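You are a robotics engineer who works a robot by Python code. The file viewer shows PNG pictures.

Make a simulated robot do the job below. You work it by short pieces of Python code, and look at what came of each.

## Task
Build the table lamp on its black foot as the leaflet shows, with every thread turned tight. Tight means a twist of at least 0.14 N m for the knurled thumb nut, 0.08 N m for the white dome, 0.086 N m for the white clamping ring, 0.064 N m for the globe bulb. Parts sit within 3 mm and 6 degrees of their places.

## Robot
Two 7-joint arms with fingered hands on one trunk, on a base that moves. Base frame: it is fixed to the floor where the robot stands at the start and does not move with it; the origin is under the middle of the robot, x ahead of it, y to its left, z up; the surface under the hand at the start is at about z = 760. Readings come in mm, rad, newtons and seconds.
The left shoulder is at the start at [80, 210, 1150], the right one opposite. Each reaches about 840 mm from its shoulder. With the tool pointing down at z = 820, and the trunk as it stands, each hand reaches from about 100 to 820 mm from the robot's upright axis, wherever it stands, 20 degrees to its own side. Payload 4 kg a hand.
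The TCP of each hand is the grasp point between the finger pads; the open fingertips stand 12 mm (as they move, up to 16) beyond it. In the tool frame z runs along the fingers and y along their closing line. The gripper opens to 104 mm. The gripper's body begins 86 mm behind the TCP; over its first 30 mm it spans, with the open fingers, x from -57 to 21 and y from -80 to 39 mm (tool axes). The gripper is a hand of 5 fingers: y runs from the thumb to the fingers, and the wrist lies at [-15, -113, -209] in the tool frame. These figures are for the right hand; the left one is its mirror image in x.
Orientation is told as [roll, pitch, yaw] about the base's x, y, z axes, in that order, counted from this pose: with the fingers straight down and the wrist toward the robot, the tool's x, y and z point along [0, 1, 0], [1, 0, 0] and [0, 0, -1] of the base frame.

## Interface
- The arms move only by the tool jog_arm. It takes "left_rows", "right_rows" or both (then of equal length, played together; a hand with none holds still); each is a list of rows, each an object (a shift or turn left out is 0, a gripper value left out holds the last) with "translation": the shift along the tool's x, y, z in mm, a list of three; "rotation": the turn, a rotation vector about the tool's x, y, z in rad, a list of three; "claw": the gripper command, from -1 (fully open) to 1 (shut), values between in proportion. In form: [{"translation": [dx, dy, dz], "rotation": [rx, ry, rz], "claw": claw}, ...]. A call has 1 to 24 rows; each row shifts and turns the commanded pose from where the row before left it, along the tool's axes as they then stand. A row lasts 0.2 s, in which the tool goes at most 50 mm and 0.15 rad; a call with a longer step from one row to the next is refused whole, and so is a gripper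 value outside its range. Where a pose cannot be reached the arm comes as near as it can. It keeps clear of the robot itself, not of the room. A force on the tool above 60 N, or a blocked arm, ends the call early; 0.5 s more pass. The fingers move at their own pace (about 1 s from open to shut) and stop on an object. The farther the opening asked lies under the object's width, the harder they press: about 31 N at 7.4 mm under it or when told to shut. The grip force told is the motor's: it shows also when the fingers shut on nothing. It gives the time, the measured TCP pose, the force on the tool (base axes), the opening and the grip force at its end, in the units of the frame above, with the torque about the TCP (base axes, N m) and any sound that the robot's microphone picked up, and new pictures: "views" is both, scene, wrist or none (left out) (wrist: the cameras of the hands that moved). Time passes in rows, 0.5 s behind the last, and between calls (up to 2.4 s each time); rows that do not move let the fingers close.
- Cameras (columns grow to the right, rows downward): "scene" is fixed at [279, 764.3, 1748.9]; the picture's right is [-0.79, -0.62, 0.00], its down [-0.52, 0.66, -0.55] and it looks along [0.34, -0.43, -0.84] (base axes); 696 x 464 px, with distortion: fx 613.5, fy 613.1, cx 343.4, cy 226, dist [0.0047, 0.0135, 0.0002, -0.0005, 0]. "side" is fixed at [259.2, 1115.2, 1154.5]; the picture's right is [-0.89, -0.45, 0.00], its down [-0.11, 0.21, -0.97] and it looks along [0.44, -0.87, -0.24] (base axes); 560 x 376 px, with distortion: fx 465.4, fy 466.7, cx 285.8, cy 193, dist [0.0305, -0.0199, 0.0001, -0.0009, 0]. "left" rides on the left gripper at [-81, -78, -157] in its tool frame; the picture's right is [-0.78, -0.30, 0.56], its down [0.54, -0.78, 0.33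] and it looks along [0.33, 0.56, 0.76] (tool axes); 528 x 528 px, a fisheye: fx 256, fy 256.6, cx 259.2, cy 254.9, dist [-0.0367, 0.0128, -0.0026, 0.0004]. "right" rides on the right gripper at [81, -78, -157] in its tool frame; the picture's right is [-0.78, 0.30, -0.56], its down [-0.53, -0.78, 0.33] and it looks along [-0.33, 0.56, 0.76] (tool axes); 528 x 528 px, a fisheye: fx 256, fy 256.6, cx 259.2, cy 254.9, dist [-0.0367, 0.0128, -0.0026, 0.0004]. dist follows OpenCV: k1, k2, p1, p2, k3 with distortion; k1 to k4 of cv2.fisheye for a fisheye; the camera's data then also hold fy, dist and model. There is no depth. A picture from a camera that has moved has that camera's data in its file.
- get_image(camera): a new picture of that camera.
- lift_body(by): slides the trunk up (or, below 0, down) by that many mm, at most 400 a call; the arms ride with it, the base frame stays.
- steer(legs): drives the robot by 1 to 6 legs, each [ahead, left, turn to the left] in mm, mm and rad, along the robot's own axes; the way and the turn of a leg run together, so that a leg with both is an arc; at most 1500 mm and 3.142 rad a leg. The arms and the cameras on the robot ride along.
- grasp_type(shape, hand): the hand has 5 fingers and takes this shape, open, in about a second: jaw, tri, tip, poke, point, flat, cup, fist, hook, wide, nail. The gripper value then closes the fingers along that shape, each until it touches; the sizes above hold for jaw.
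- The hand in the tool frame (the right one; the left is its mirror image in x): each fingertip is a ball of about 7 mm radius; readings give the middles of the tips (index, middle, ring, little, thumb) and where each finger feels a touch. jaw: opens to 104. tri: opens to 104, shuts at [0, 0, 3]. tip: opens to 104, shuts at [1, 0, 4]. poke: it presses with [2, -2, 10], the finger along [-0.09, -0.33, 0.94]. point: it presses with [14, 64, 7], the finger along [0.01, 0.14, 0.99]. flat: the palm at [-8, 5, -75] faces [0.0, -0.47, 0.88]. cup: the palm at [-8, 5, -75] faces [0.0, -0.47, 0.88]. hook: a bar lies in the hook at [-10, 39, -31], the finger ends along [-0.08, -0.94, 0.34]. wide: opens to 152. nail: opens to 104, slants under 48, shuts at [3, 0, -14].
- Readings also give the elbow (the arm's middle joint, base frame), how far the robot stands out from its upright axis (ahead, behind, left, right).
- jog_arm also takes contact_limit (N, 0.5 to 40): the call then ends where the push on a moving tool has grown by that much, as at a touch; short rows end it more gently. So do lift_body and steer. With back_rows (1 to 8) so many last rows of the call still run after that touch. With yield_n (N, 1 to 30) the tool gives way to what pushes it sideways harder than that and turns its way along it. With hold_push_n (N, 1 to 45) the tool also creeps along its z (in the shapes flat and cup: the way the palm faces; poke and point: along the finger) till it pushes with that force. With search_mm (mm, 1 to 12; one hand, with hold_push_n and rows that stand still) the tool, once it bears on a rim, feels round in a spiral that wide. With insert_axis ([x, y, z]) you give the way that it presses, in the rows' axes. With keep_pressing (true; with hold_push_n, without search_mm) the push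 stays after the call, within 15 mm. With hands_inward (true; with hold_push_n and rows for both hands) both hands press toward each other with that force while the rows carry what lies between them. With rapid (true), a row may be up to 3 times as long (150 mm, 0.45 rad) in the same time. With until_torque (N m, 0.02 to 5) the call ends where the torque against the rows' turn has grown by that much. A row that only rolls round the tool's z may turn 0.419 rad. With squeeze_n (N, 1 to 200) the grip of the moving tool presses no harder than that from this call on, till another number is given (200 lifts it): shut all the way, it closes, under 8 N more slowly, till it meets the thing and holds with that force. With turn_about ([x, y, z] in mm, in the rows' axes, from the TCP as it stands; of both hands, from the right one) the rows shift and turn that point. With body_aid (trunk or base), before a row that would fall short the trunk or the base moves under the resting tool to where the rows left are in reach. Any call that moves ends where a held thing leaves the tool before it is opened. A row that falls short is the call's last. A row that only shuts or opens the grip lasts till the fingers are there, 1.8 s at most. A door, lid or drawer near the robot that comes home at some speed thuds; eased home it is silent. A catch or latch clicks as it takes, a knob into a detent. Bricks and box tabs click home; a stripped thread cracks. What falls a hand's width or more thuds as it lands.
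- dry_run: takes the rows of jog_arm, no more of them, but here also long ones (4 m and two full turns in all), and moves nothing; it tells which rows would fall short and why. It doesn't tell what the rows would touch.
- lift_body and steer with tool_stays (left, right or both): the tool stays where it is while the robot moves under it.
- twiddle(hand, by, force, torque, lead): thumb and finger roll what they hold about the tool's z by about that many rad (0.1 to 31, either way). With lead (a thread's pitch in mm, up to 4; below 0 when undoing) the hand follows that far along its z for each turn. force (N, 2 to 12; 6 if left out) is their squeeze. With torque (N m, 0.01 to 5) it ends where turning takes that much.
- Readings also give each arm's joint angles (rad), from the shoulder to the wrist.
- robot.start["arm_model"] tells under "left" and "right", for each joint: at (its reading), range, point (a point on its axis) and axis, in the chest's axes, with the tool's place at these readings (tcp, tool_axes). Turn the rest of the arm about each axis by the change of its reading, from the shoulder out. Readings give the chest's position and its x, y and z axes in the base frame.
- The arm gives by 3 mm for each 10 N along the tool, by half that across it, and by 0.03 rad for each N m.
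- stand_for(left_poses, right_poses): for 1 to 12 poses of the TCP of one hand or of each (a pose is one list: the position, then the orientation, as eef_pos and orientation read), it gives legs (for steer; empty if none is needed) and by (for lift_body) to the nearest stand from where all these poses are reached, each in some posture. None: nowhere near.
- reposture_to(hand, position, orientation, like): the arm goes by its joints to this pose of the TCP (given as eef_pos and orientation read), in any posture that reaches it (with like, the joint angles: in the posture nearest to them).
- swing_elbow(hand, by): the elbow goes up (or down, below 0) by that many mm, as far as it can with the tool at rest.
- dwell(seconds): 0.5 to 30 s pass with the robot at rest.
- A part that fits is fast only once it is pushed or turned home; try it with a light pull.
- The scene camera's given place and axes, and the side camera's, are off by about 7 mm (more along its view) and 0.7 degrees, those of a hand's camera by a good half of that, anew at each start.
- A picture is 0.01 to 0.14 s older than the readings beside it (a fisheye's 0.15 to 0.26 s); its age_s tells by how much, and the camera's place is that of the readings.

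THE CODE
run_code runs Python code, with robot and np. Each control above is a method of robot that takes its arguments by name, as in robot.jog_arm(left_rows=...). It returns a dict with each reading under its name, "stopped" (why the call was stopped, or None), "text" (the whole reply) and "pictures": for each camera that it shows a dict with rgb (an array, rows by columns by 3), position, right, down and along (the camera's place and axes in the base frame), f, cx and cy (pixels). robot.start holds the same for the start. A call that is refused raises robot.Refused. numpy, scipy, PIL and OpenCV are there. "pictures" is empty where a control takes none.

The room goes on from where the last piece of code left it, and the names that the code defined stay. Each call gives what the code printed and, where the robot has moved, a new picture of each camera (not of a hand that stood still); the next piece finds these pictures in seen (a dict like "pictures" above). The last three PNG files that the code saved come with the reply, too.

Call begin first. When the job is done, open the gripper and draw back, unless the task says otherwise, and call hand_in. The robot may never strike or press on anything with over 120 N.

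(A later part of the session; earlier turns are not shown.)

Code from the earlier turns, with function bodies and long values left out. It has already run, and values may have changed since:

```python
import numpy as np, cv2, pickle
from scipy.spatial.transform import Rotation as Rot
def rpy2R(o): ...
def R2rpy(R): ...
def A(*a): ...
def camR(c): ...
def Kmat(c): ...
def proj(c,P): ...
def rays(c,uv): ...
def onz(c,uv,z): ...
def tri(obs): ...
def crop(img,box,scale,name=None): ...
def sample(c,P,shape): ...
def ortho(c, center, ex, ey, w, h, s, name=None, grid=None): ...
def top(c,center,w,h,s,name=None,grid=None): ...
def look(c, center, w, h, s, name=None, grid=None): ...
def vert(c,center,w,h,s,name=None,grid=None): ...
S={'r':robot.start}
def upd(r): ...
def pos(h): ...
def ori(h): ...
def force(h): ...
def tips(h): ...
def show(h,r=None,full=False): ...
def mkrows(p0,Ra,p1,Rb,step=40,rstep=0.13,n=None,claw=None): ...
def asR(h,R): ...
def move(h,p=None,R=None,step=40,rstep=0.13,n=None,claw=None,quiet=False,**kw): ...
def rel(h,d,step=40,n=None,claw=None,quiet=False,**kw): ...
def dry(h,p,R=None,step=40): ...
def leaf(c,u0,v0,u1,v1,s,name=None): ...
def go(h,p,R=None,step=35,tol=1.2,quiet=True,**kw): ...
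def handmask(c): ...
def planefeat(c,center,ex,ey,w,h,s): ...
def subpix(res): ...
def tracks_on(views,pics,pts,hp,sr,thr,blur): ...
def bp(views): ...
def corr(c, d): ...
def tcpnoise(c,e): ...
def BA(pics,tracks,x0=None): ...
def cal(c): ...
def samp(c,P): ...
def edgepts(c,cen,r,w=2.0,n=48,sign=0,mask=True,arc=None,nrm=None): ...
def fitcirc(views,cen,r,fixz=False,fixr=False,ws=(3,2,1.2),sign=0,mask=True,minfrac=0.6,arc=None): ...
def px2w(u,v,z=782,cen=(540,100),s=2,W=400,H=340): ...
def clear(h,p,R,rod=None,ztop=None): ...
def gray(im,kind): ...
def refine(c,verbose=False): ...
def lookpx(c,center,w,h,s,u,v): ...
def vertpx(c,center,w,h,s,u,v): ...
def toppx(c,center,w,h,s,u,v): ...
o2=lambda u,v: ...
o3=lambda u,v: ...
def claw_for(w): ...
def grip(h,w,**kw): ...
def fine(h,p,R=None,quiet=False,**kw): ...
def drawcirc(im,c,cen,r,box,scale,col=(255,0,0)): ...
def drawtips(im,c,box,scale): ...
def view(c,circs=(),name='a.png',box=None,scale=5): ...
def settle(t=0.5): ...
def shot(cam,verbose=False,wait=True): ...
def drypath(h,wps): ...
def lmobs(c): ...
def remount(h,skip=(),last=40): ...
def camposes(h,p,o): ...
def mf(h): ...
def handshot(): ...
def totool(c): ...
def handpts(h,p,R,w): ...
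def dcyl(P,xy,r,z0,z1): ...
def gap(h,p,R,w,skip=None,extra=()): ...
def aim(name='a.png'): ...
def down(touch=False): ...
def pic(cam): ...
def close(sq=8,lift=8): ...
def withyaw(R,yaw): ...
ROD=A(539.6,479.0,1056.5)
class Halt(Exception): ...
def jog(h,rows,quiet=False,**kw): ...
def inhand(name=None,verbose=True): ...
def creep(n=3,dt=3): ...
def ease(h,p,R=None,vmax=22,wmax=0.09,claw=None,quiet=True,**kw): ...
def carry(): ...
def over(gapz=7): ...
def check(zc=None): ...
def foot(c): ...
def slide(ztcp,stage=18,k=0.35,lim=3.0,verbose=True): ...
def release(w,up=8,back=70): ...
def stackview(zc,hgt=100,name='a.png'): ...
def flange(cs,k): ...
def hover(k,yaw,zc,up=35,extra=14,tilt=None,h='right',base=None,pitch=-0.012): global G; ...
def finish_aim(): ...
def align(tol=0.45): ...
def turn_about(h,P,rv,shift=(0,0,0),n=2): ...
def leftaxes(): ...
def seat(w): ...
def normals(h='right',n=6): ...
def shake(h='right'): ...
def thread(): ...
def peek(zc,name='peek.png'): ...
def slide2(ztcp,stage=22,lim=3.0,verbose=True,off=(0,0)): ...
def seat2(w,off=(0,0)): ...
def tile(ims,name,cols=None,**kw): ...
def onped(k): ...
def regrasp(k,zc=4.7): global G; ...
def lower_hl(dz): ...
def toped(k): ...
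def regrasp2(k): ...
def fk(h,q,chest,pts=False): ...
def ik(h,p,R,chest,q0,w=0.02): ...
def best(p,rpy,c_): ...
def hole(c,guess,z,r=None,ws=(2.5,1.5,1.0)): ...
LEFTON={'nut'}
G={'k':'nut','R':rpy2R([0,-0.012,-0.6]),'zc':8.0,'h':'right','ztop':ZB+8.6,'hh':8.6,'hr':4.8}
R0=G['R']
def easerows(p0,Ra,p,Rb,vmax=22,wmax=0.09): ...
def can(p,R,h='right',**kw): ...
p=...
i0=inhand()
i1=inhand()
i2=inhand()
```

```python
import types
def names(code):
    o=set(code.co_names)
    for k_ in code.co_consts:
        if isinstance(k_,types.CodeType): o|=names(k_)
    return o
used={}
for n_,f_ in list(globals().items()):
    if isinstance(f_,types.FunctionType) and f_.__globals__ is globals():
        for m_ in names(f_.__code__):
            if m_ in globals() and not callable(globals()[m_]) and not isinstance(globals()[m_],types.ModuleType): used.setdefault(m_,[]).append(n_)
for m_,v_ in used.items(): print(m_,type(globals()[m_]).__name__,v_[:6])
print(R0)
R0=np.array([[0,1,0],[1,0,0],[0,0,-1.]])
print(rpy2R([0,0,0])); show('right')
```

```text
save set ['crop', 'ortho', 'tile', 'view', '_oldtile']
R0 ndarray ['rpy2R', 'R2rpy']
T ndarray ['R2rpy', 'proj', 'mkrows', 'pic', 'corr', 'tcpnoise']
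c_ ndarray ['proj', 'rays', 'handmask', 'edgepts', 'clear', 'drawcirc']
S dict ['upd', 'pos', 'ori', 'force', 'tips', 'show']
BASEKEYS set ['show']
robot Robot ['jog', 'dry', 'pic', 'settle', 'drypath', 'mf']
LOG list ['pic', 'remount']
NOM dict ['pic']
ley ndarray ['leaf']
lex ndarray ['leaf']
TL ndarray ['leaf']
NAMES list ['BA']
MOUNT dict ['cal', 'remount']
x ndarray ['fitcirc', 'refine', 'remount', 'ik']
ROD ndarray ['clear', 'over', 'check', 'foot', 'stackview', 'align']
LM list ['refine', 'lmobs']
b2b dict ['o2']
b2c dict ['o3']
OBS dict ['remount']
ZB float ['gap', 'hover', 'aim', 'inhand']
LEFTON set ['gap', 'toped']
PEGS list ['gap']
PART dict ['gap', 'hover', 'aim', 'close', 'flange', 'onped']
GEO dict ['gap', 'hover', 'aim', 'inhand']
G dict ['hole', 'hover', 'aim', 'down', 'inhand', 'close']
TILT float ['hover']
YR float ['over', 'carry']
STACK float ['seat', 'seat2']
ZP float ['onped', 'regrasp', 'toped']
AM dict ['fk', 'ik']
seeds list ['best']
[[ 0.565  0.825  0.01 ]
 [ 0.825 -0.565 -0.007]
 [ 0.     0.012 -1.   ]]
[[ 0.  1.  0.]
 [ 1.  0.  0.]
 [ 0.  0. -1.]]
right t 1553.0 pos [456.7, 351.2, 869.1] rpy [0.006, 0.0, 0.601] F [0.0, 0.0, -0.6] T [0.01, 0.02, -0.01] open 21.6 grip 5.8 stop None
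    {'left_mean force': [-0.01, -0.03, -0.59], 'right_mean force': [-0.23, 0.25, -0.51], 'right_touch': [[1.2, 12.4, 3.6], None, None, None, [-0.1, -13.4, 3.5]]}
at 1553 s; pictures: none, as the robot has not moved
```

```python
G['R']=rpy2R([0.003,-0.01,0.75])
ease('right',[490,385,1095],G['R'],vmax=20); print(pos('right'),S['r']['right_joint angles'])
G['hl']=A(1.3,-0.6,2.45); tgt=A(ROD[0],ROD[1],ROD[2]+8+9.8)-G['R']@G['hl']
ease('right',[tgt[0],tgt[1],1090],G['R'],vmax=14); ease('right',tgt,G['R'],vmax=6); show('right'); print(S['r']['right_joint angles'],S['r']['right_elbow'])
check()
```

```text
[ 490.1  385.8 1095. ] [0.145, 1.36, -1.267, 1.908, 0.935, -1.513, 0.888]
right t 1561.3 pos [541.5, 479.7, 1077.3] rpy [0.004, -0.002, 0.754] F [-0.1, 0.3, -0.7] T [0.02, 0.02, -0.02] open 21.8 grip 6.0 stop None
    {'right_touch': [[0.6, 11.4, 4.1], None, None, None, [0.6, -13.9, 3.5]], "right joints allow a turn about the tool's z of": [1.92, -1.92]}
[-0.134, 1.382, -1.283, 1.47, 0.888, -1.365, 0.785] [480.2, 101.6, 1203.5]
t 1561.8 in hand [1.457 0.126 2.453] r 4.88 e 0.14 world [ 540.26   480.404 1074.07 ] tp [ 541.164  479.241 1076.517] open 21.8 6.1
rod - bore [ -0.66   -1.404 -17.57 ]
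grid centre z 1065
at 1562 s; pictures: scene, right, side, a.png
```

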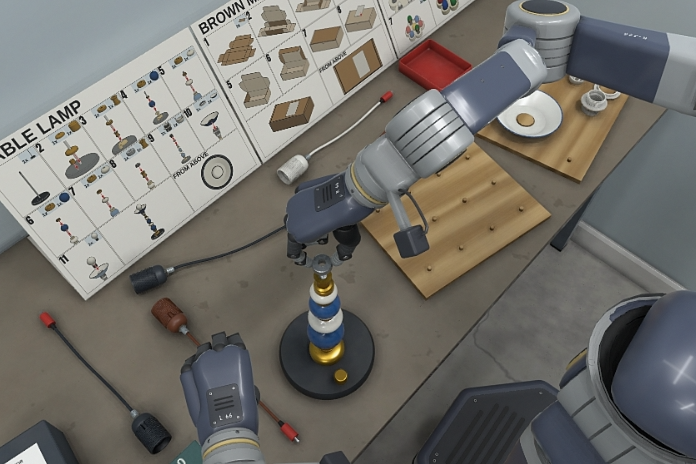

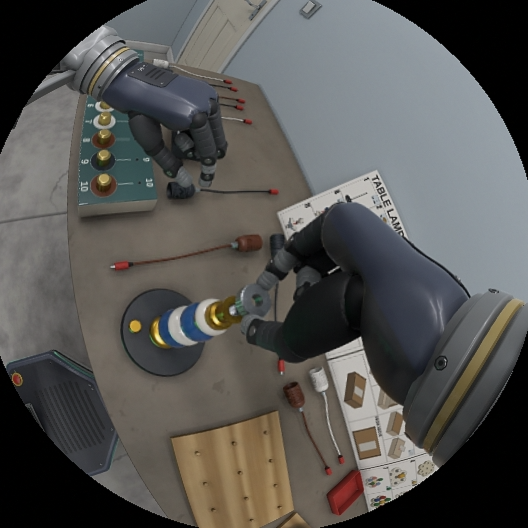

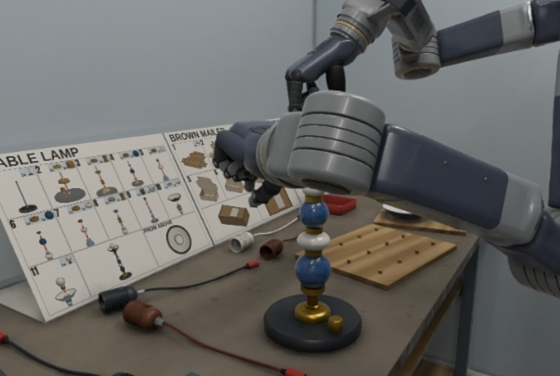

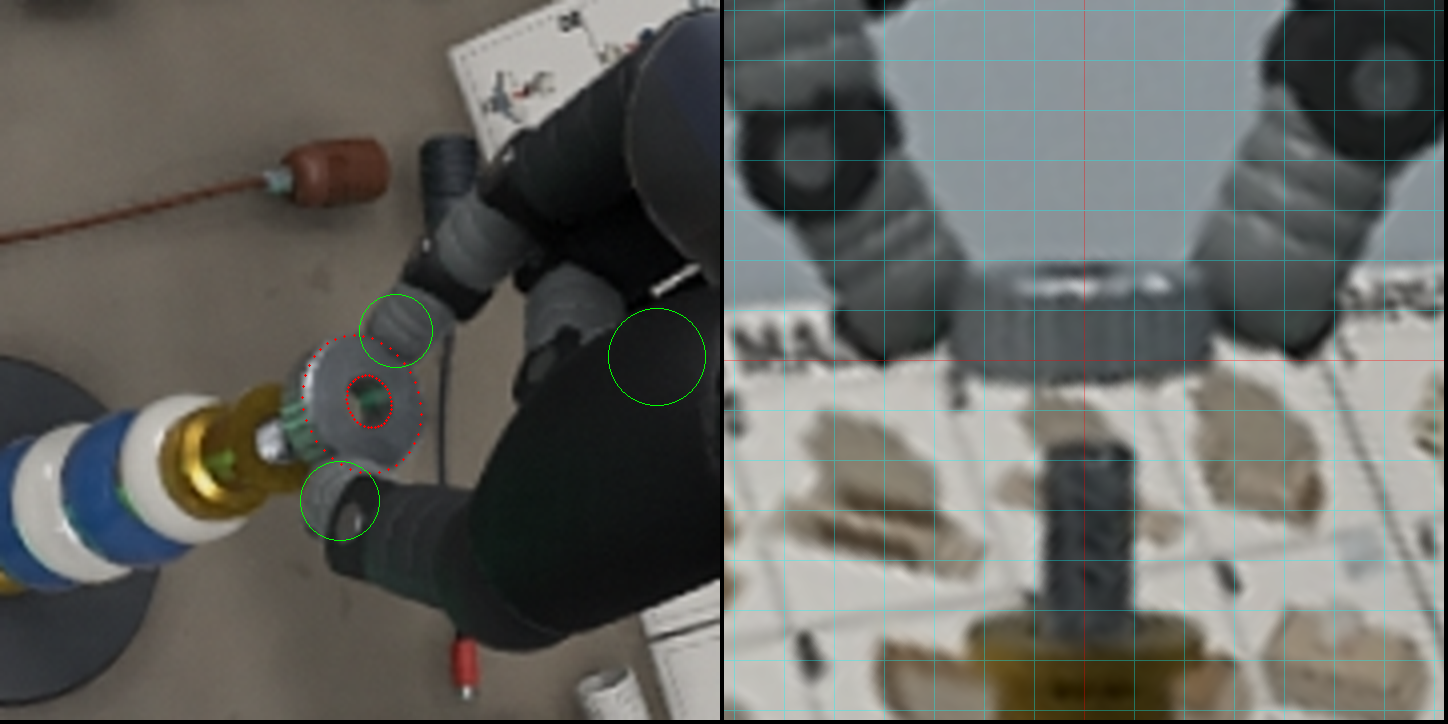

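```python
G['hl']=A(1.3,-0.5,2.6)
def spinrows(ang,n,axis_local,dz=0.0):
    # turn about the vertical through a tool-fixed point; ang>0 = clockwise from above
    Rc=ori('right'); ax=Rc.T@A(0,0,-1.); rows=[]
    for i in range(n):
        dR=Rot.from_rotvec(ax*ang/n).as_matrix(); t_=axis_local-dR@axis_local+ax*dz/n
        rows.append({'translation':t_.tolist(),'rotation':(ax*ang/n).tolist()})
    return rows
rows=spinrows(-1.0,14,G['hl']); print(robot.dry_run(right_rows=rows)['text'][:100])
jog('right',rows); print(S['r']['right_joint angles'],S['r']['right_elbow']); check()
print(robot.dry_run(right_rows=spinrows(2.0,20,G['hl']))['text'][:200])
```

```text
every row is in reach
right fingertips at the last pose, as now bent (base frame): [[538.0, 497.0, 1
right t 1564.9 pos [541.1, 480.3, 1076.5] rpy [0.0, 0.002, 1.749] F [-0.4, 0.2, -0.2] T [0.0, 0.01, 0.03] open 21.8 grip 6.2 stop None
    {'right_touch': [[1.2, 11.9, 4.6], None, None, None, [1.0, -14.0, 3.1]], "right joints allow a turn about the tool's z of": [2.967, -1.047]}
[-0.138, 1.351, -1.126, 1.127, 1.517, -1.318, -0.583] [477.3, 100.7, 1195.1]
t 1565.4 in hand [1.532 0.005 2.599] r 4.96 e 0.22 world [ 540.854  479.732 1074.397] tp [ 542.365  480.002 1076.994] open 21.8 5.9
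rod - bore [ -1.254  -0.732 -17.897]
grid centre z 1065
every row is in reach
right fingertips at the last pose, as now bent (base frame): [[557.0, 475.0, 1073.0], [536.0, 472.0, 1136.0], [530.0, 456.0, 1143.0], [525.0, 445.0, 1148.0], [522.0, 484.0, 1074.
at 1565 s; pictures: scene, right, side, a.png
```

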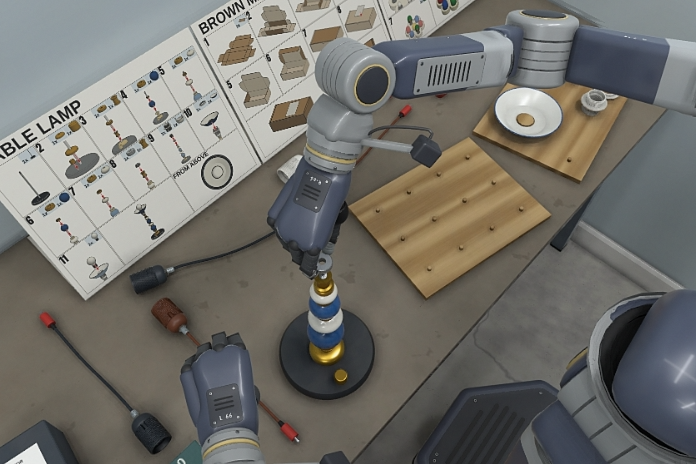

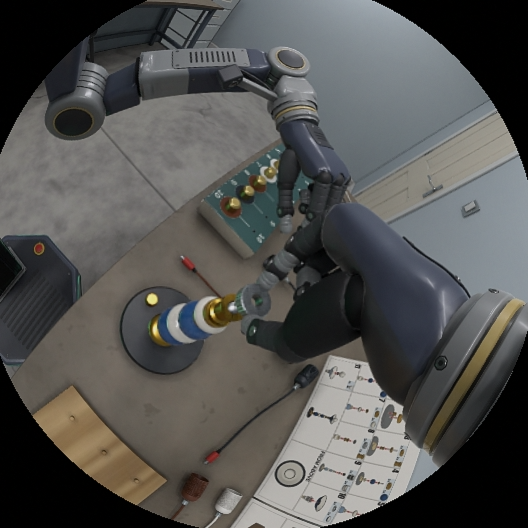

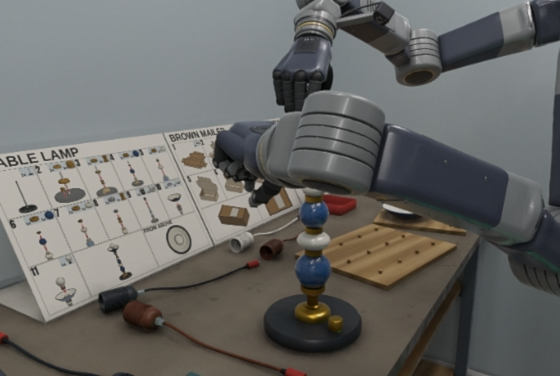

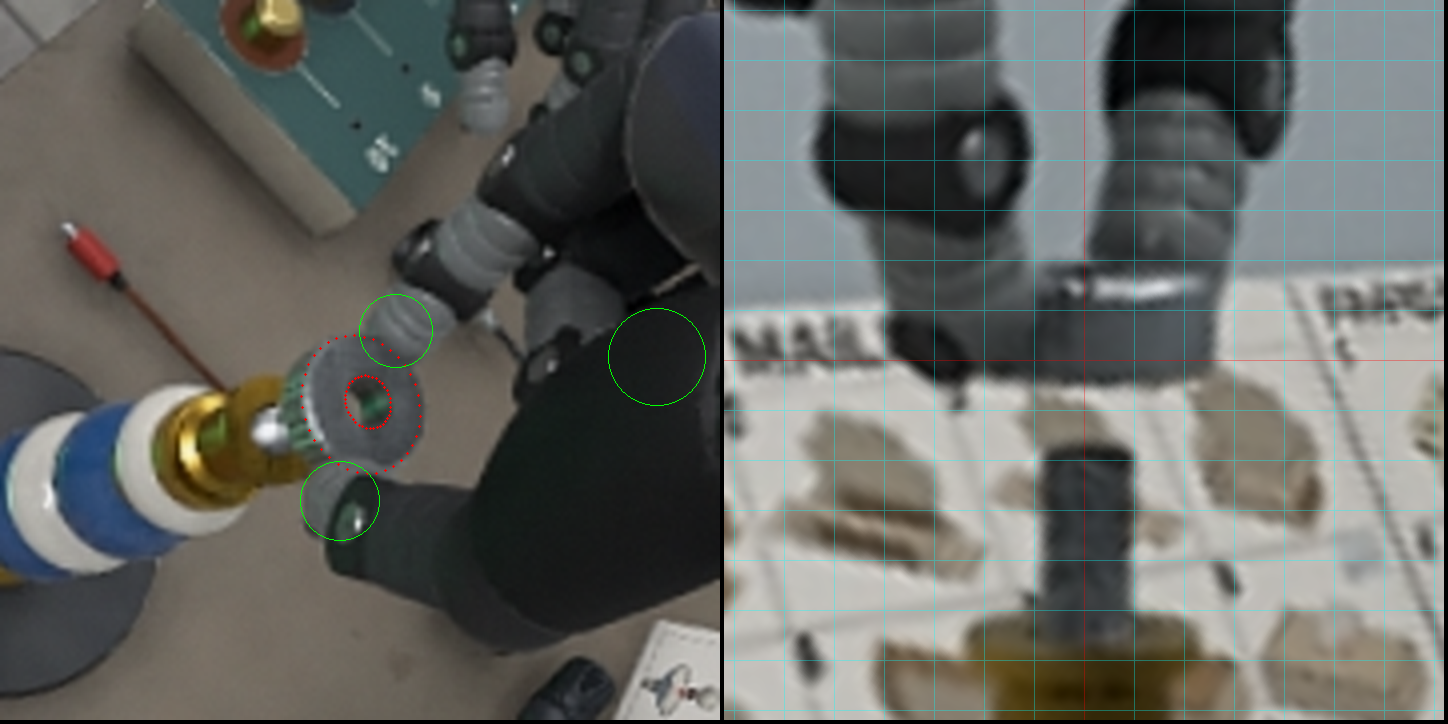

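```python
rel('right',[0,0,10],step=3,quiet=True); i1=inhand(); c=G['c']; print('foot',foot(c))
for r_ in (3.3,4.8):
    print(r_,fitcirc([c],[ROD[0]+0.5,ROD[1]+0.4,1056.3],r_,fixz=True,mask=False,ws=(1.2,0.9),minfrac=0.3))
print('nut outer',fitcirc([c],G['hole']-A(0,0,0.7),12.8,fixz=True,mask=False,ws=(1.5,1.0),minfrac=0.3))
tile([top(c,[ROD[0],ROD[1],1056.3],30,30,24,grid=2),top(c,G['hole'],36,36,20,grid=2)],'a.png');
```

```text
t 1567.2 in hand [ 1.571 -0.025  2.599] r 4.97 e 0.17 world [ 540.859  479.585 1084.58 ] tp [ 542.405  479.89  1087.177] open 21.8 6.1
foot (array([538.516, 479.257, 778.5  ,  79.678]), np.float64(0.4235045957295114))
3.3 (array([ 540.675,  480.259, 1056.3  ,    3.485]), 1, np.float64(0.19329761193618245))
4.8 (array([ 539.957,  479.418, 1056.3  ,    4.949]), 1, np.float64(0.3093745443676035))
nut outer (array([ 540.762,  479.55 , 1083.88 ,   13.307]), 1, np.float64(0.19113247874100736))
at 1567 s; pictures: scene, right, side, a.png
```

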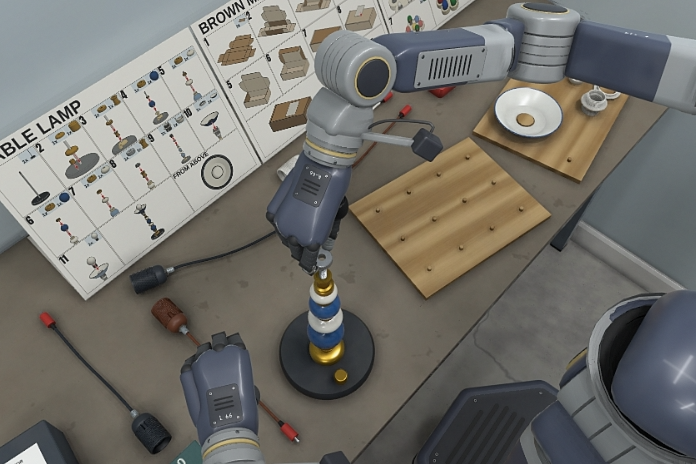

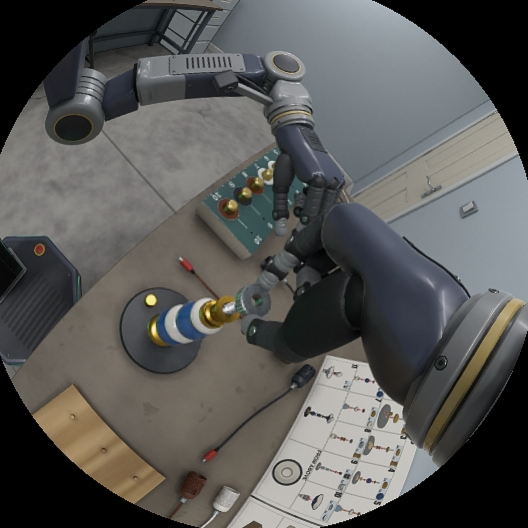

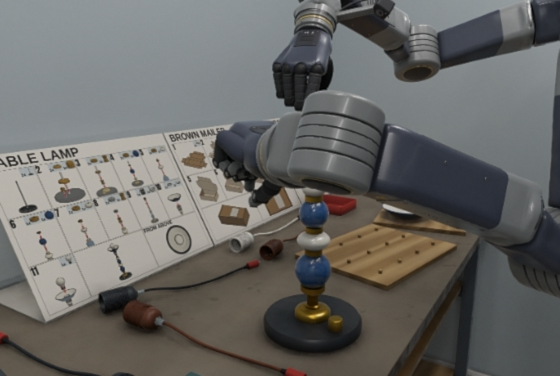

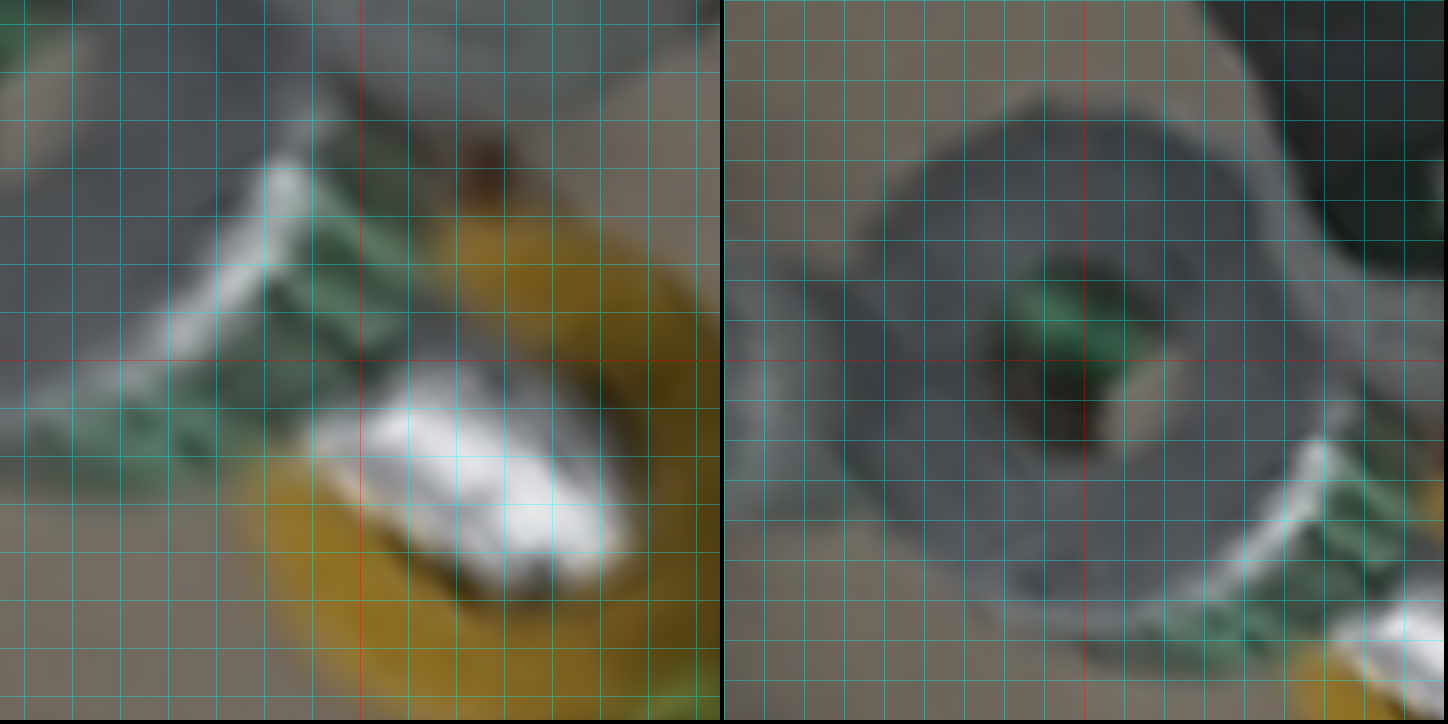

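```python
def two(zc,name='a.png',w=48,hgt=48,sc=15,zr=None):
    c_r=shot('right'); c_l=shot('left',wait=False); G['c']=c_r; G['l']=c_l
    tile([vert(c_r,[ROD[0],ROD[1],zr or zc],w,hgt*1.25,sc*0.8,grid=5),vert(c_l,[ROD[0],ROD[1],zc],w,hgt,sc,grid=5)],name); print('tp',c_r['tp'],'F',S['r']['right_mean force'],S['r']['right_opening'],S['r']['right_gripper_force'])
ease('right',pos('right')+A(-1.27,0.81,-14),None,vmax=4); inhand(); two(1060,sc=16)
```

```text
t 1569.2 in hand [1.56  0.037 2.599] r 4.94 e 0.21 world [ 538.84   480.178 1070.876] tp [ 540.385  480.42  1073.474] open 21.8 5.9
tp [ 540.265  480.435 1073.544] F [-0.49, 0.1, -0.3] 21.8 5.5
at 1570 s; pictures: scene, right, side, a.png
```

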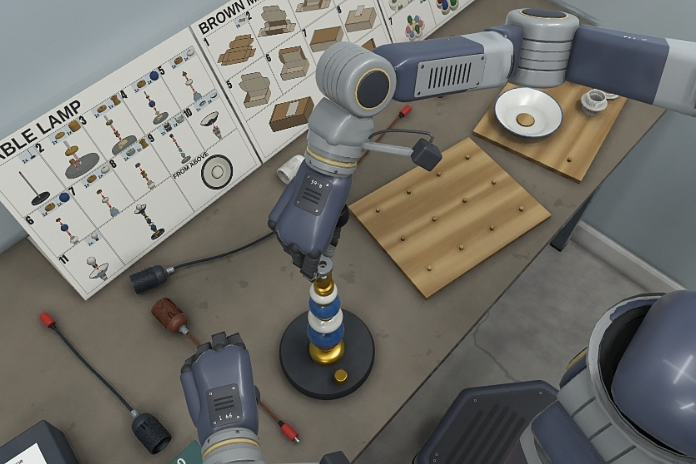

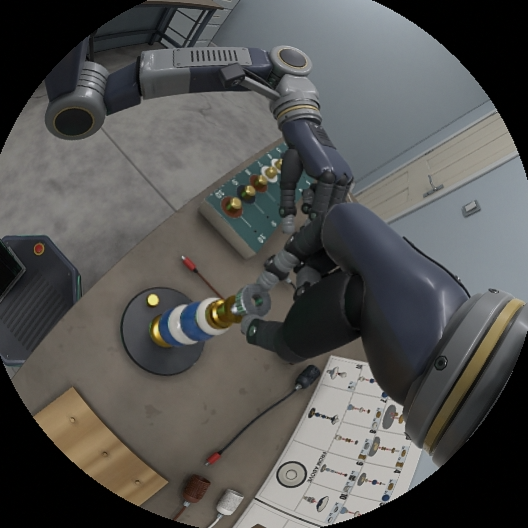

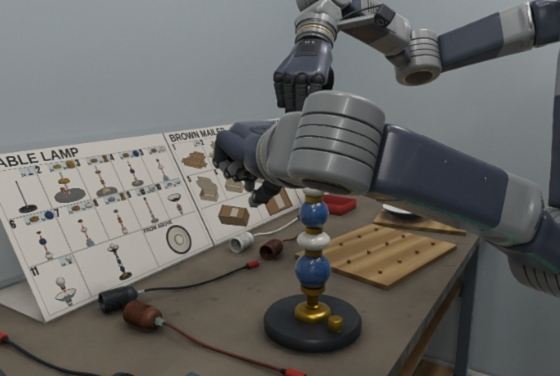

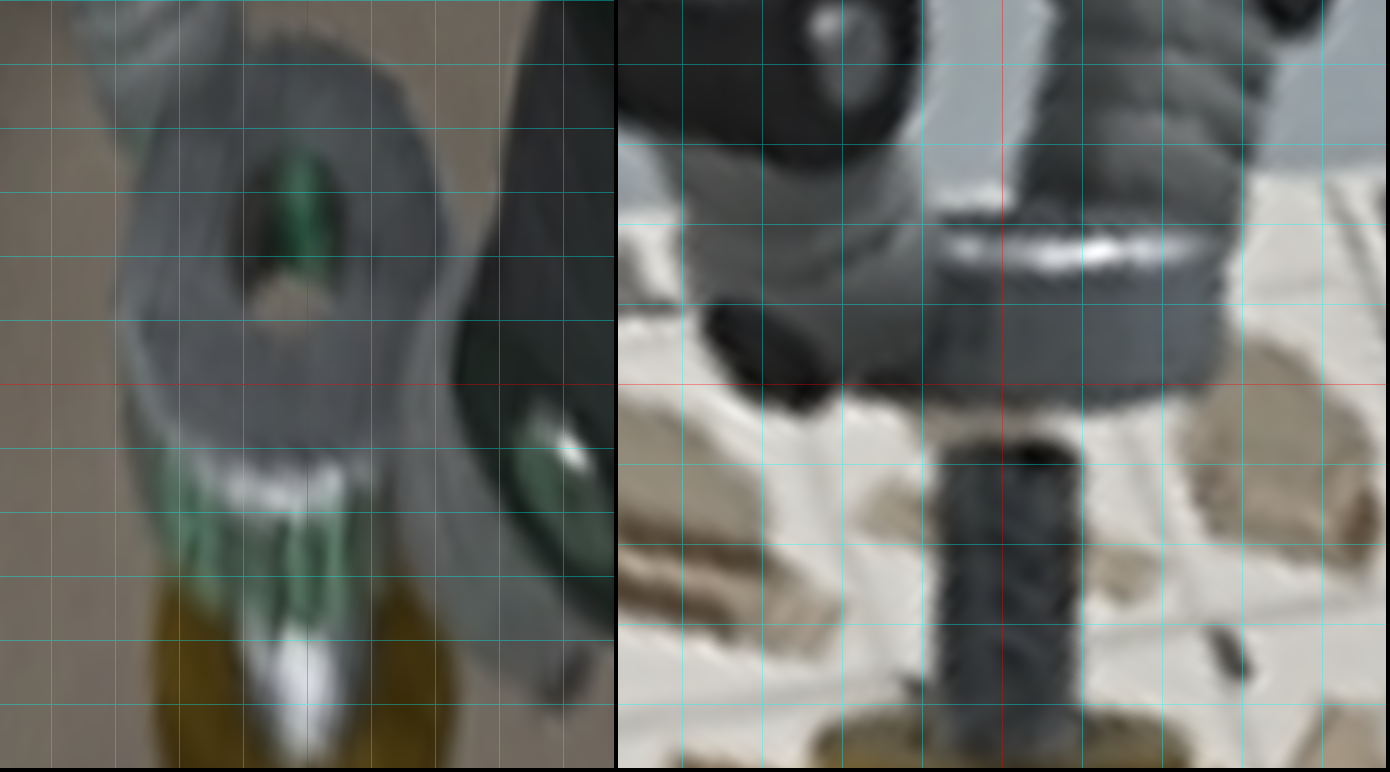

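```python
rel('right',[1.0,-0.8,0],n=2,quiet=True); inhand(); two(1060,sc=16)
```

```text
t 1570.7 in hand [1.577 0.029 2.6  ] r 4.93 e 0.22 world [ 539.     479.362 1071.26 ] tp [ 540.56   479.614 1073.858] open 21.8 6.3
tp [ 540.462  479.68  1073.764] F [-0.22, 0.22, -0.11] 21.8 5.9
at 1571 s; pictures: scene, side, a.png
```

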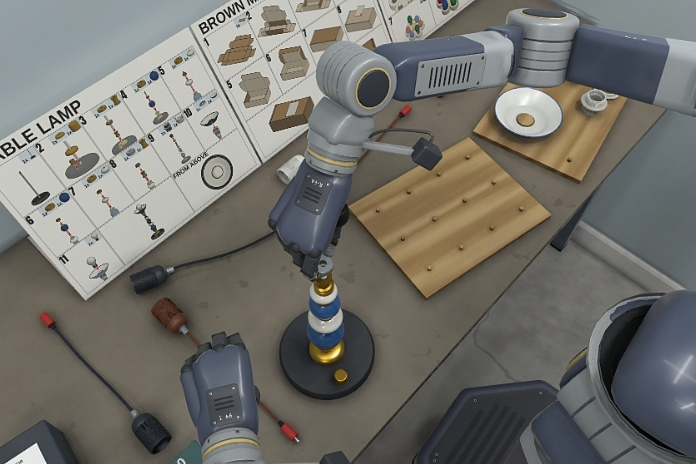

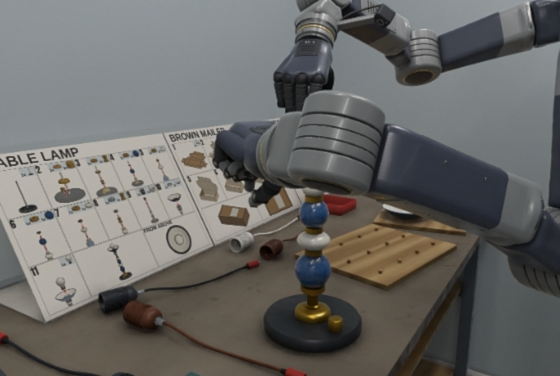

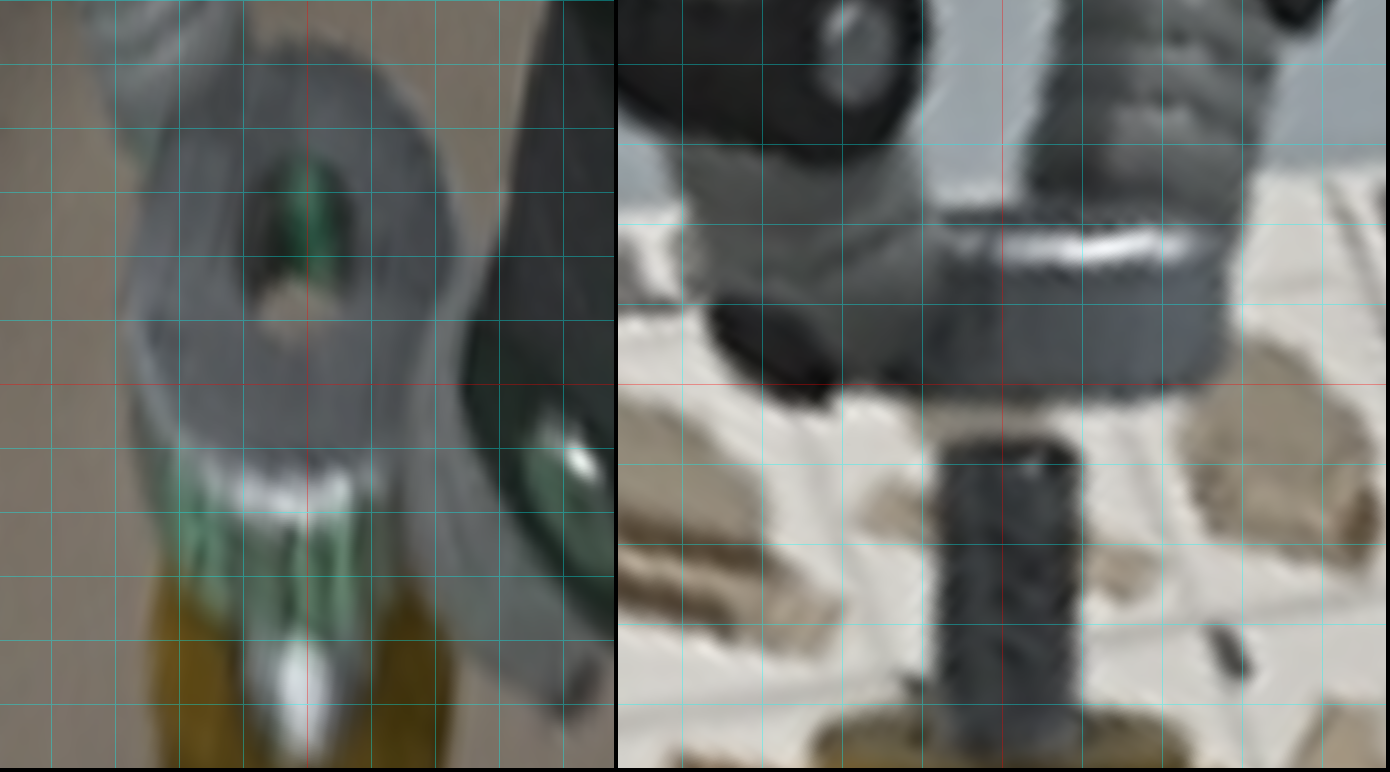

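```python
rel('right',[0.75,0.1,-1.0],n=2,quiet=True); inhand()
r=rel('right',[0,0,-6],step=0.5,contact_limit=1.8); inhand(); print(mf('right')); two(1060,sc=16)
```

```text
t 1572.2 in hand [1.441 0.137 2.599] r 4.85 e 0.2 world [ 540.123  479.407 1069.899] tp [ 541.567  479.529 1072.498] open 21.8 6.0
right t 1574.9 pos [541.6, 480.6, 1064.9] rpy [0.0, 0.001, 1.747] F [0.3, -0.4, -0.3] T [0.02, 0.0, 0.01] open 22.1 grip 6.4 stop None
    {'right_touch': [[0.7, 11.1, 4.0], None, None, None, [0.4, -14.3, 2.8]], "right joints allow a turn about the tool's z of": [2.967, -1.047]}
t 1575.4 in hand [1.561 0.209 2.599] r 4.82 e 0.2 world [ 540.089  479.484 1064.164] tp [ 541.666  479.555 1066.762] open 22.1 5.8
[ 0.16  0.23 -0.47]
tp [ 541.681  479.533 1066.78 ] F [0.06, -0.27, -0.67] 22.1 6.0
at 1577 s; pictures: scene, right, side, a.png
```

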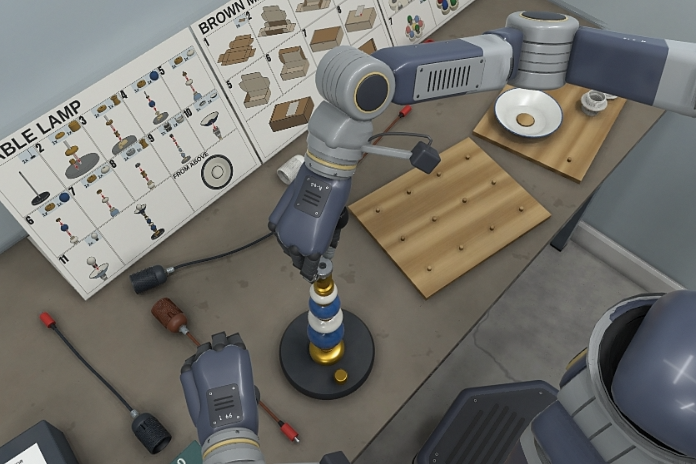

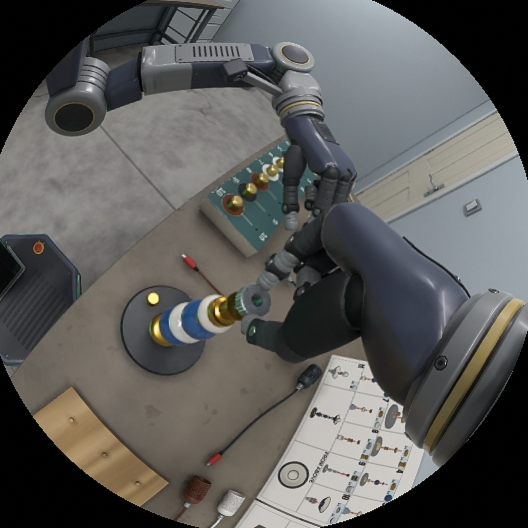

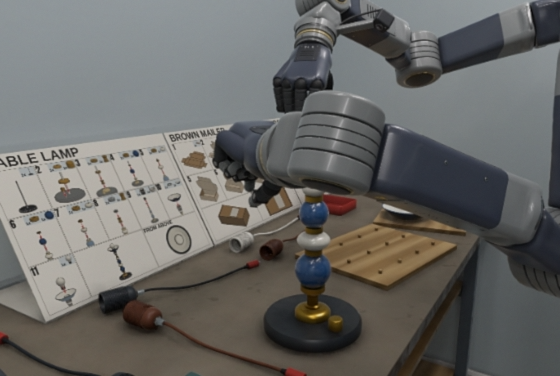

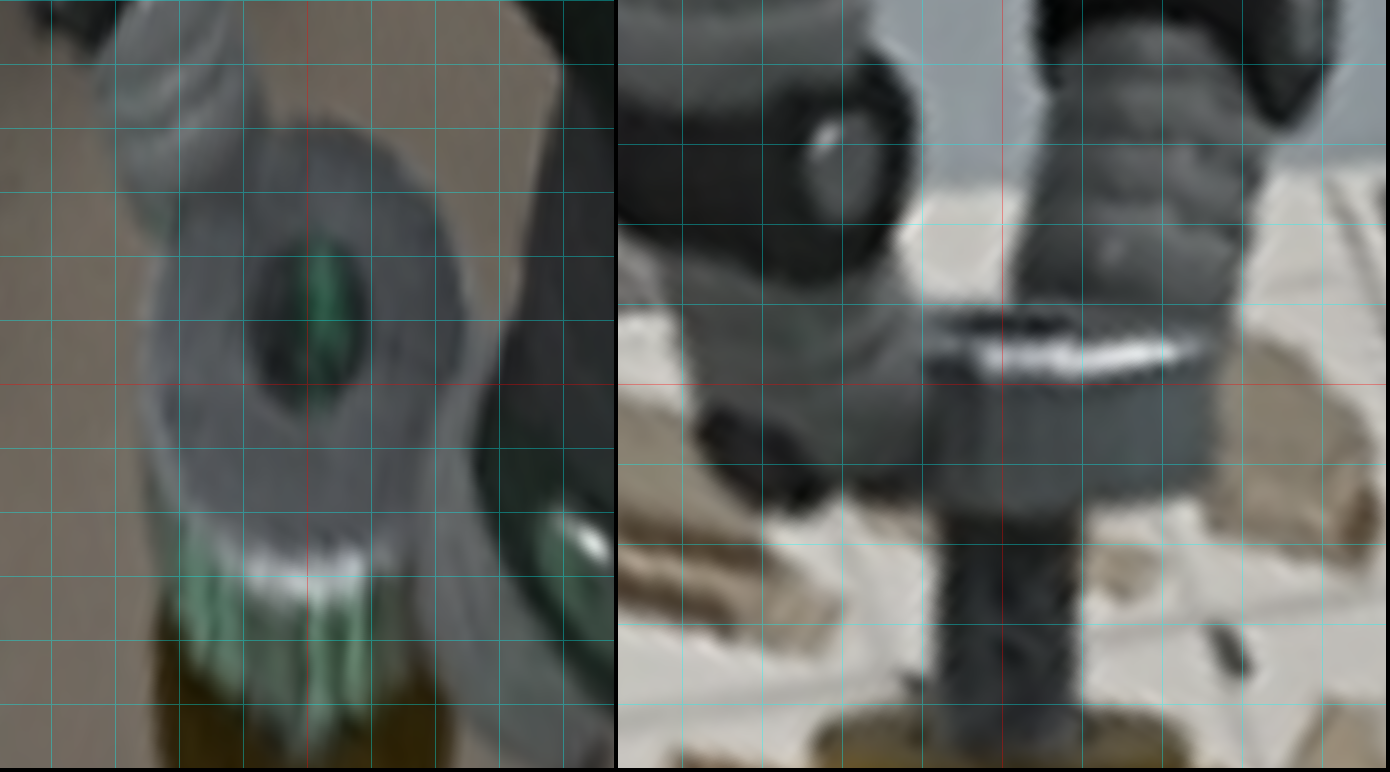

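```python
r=rel('right',[0,0,-4],step=0.4,contact_limit=2.0); inhand(); print(mf('right')); two(1056,sc=16)
```

```text
right t 1578.9 pos [542.4, 480.9, 1062.0] rpy [-0.002, 0.001, 1.747] F [-0.1, -0.6, -0.3] T [-0.01, 0.03, 0.01] open 22.1 grip 6.1 stop None
    {'right_touch': [[0.9, 12.2, 4.8], None, None, None, [1.0, -14.5, 3.0]], "right joints allow a turn about the tool's z of": [2.967, -1.047]}
t 1579.4 in hand [1.668 0.232 2.599] r 4.88 e 0.23 world [ 540.235  479.954 1059.432] tp [ 541.919  480.021 1062.03 ] open 22.1 6.4
[-0.28  0.25 -0.53]
tp [ 541.943  479.93  1062.034] F [-0.09, -0.17, -0.73] 22.1 5.5
at 1581 s; pictures: scene, right, side, a.png
```

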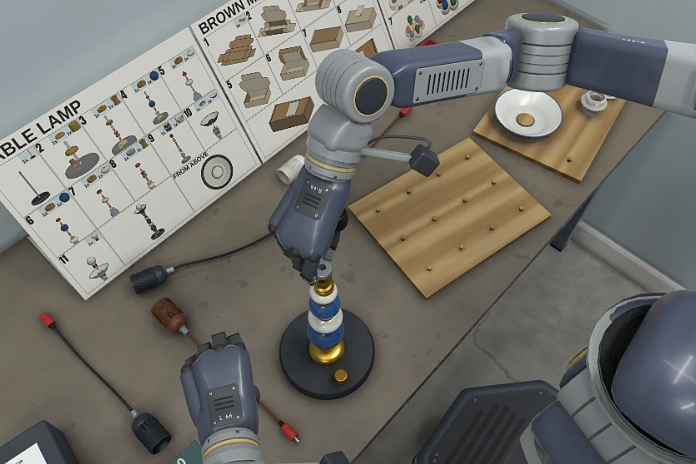

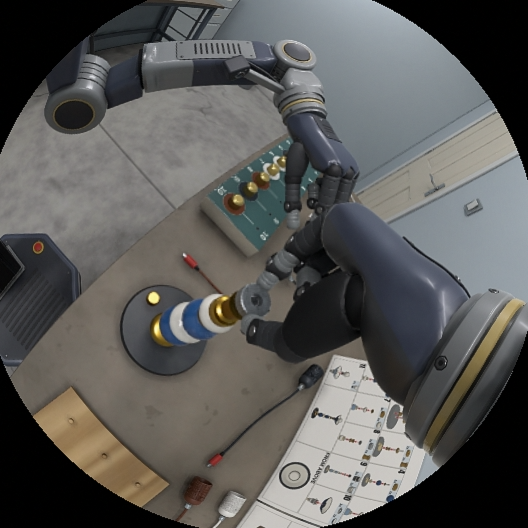

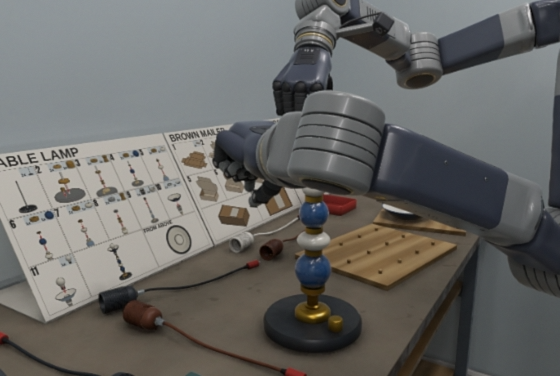

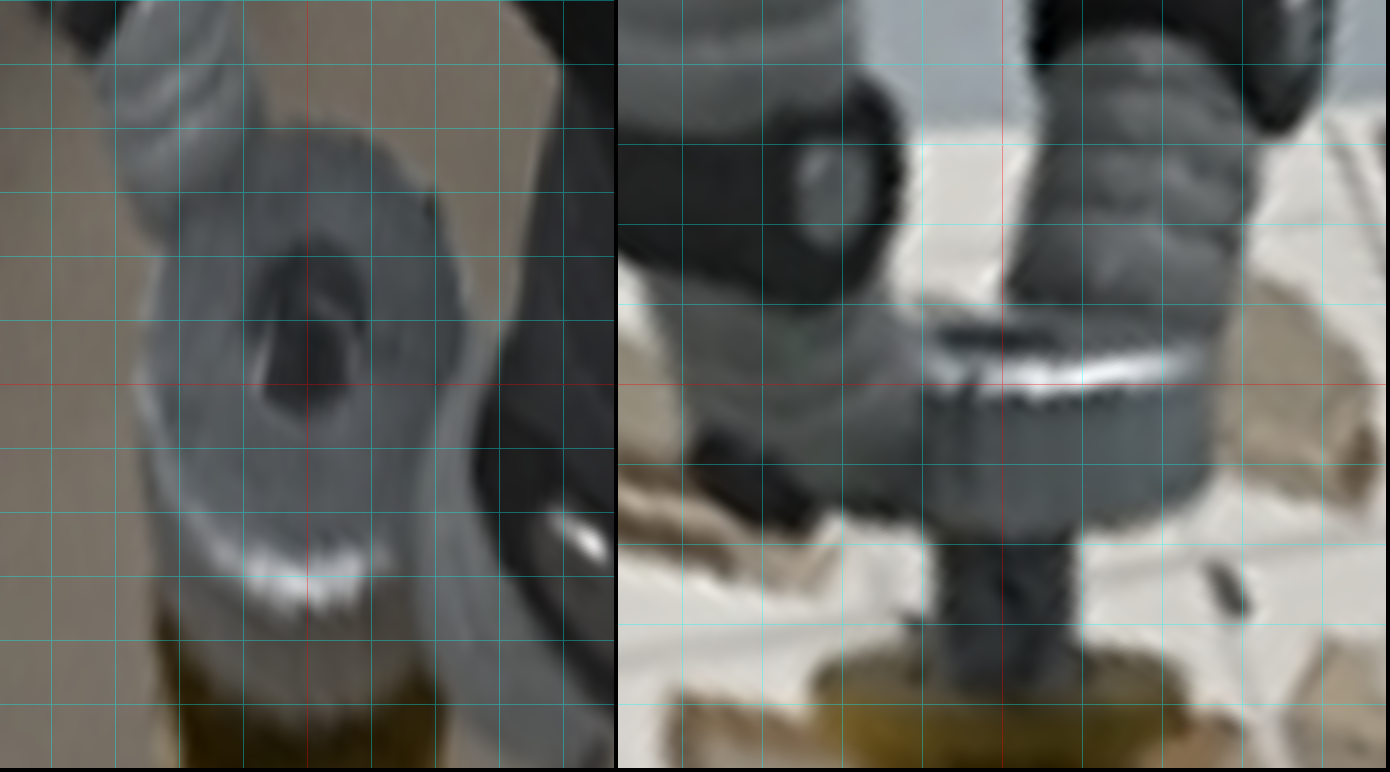

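```python
r=rel('right',[-0.3,-0.4,-11],step=0.5,contact_limit=2.0); inhand(); print(mf('right')); two(1046,sc=16)
```

```text
right t 1584.1 pos [541.8, 481.8, 1056.5] rpy [0.0, 0.001, 1.745] F [-0.9, -0.4, 0.7] T [0.02, 0.02, -0.04] open 20.5 grip 5.8 stop stopped in row 15 (right hand): the force on the tool changed by as much as was asked; the commanded pose now lies on the row's line, as far along as the tool got
    {'right_touch': [[2.2, 12.3, 3.4], None, None, None, [1.3, -14.1, 3.2]], "right joints allow a turn about the tool's z of": [2.967, -1.047], 'stopped in row 15 (right hand)': "the force on the tool changed by as much as was asked; the commanded pose now lies on the row's line, as far along as the tool got"}
t 1584.6 in hand [0.749 1.281 2.598] r 3.01 e 0.1 world [ 541.276  481.168 1053.653] tp [ 542.237  480.04  1056.253] open 20.3 6.7
[0.05 1.37 1.74]
tp [ 542.131  479.954 1056.258] F [-0.37, 1.57, 1.75] 20.3 6.1
at 1586 s; pictures: scene, right, side, a.png
```

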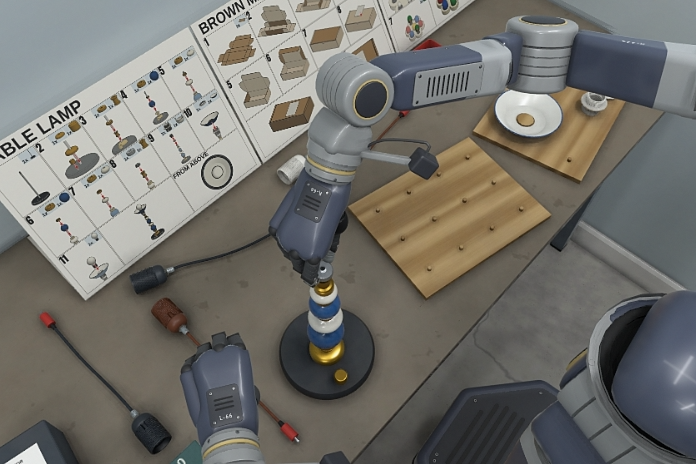

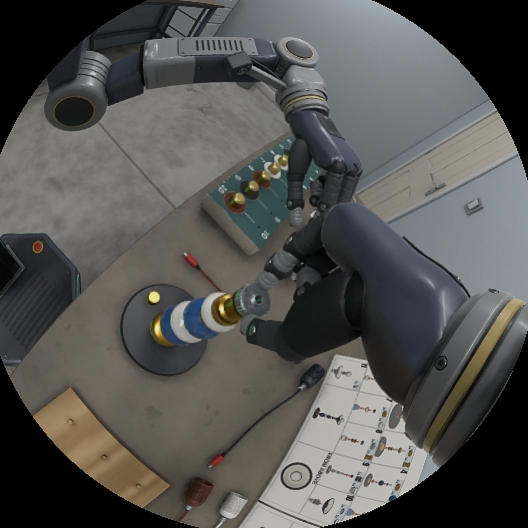

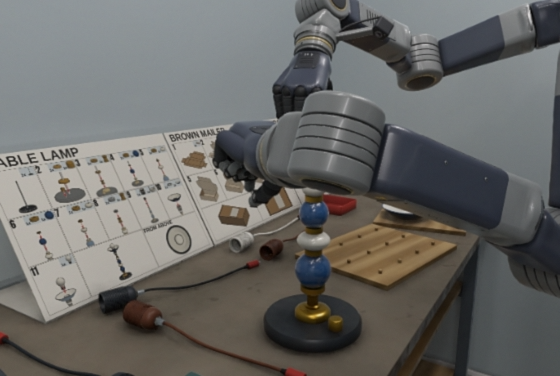

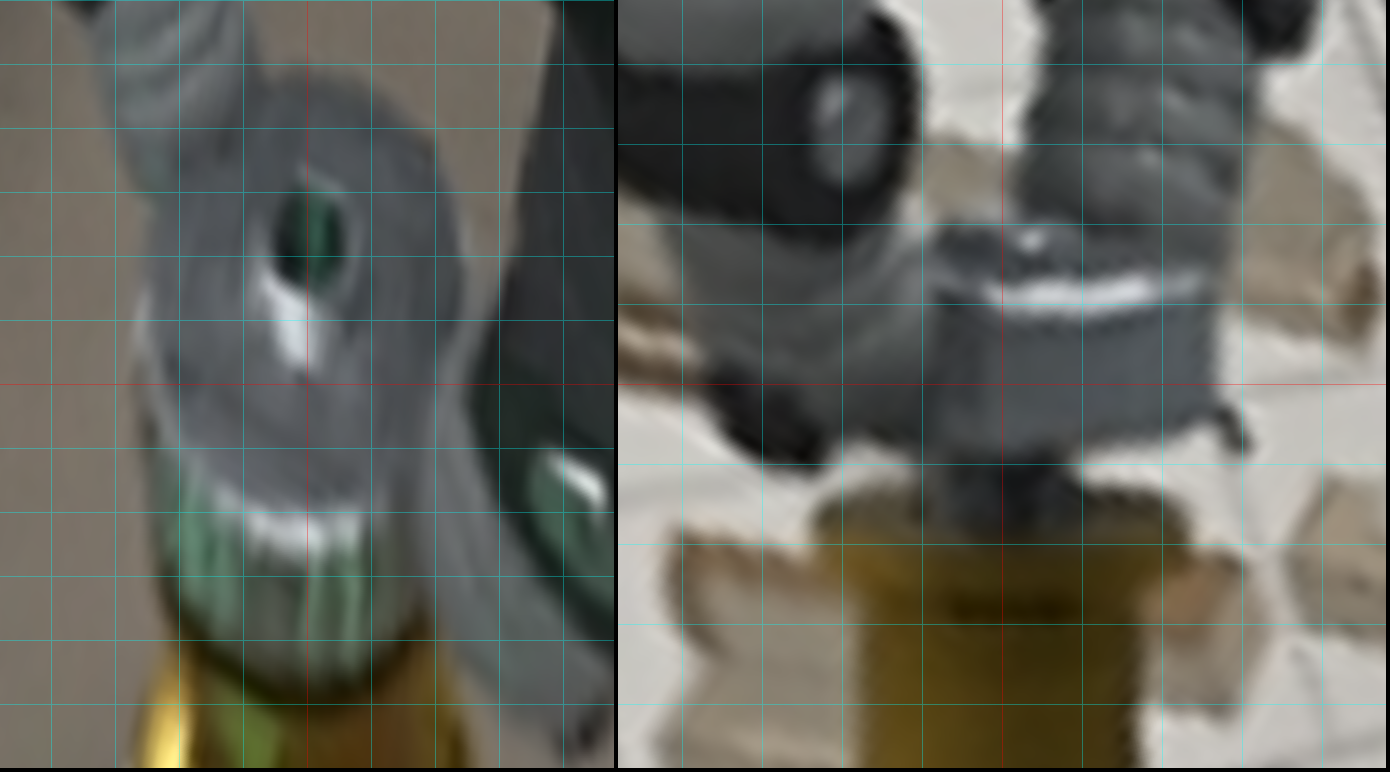

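```python
grip('right',36,quiet=True)
ease('right',[ROD[0]+0.2,ROD[1]+0.2,1053.0],rpy2R([0,0,0.75]),vmax=5,wmax=0.09); c=shot('right')
rel('right',A(ROD[0]+0.1,ROD[1]+0.1,1052.5)-c['tp'],n=2,quiet=True); two(1046,sc=16); print(S['r']['right_fingertips'],S['r']['right_orientation'])
KN0=fitcirc([G['c']],[489,504.6,800],9.5,fixz=True,mask=False,minfrac=0.3); print('knob',KN0,foot(G['c']))
```

```text
tp [ 540.549  479.413 1052.182] F [0.34, 0.12, 0.21] 36.0 0.0
[[1.6, 25.7, 4.1], [-8.6, -3.5, -47.1], [-24.4, -6.8, -54.7], [-36.0, -8.7, -61.0], [-0.1, -27.0, 3.4]] [0.001, -0.001, 0.754]
knob (array([489.997, 504.425, 800.   ,   9.242]), 1, np.float64(0.20706503005004073)) (array([539.486, 479.308, 778.5  ,  79.391]), np.float64(0.19253892955911311))
at 1593 s; pictures: scene, right, side, a.png
```

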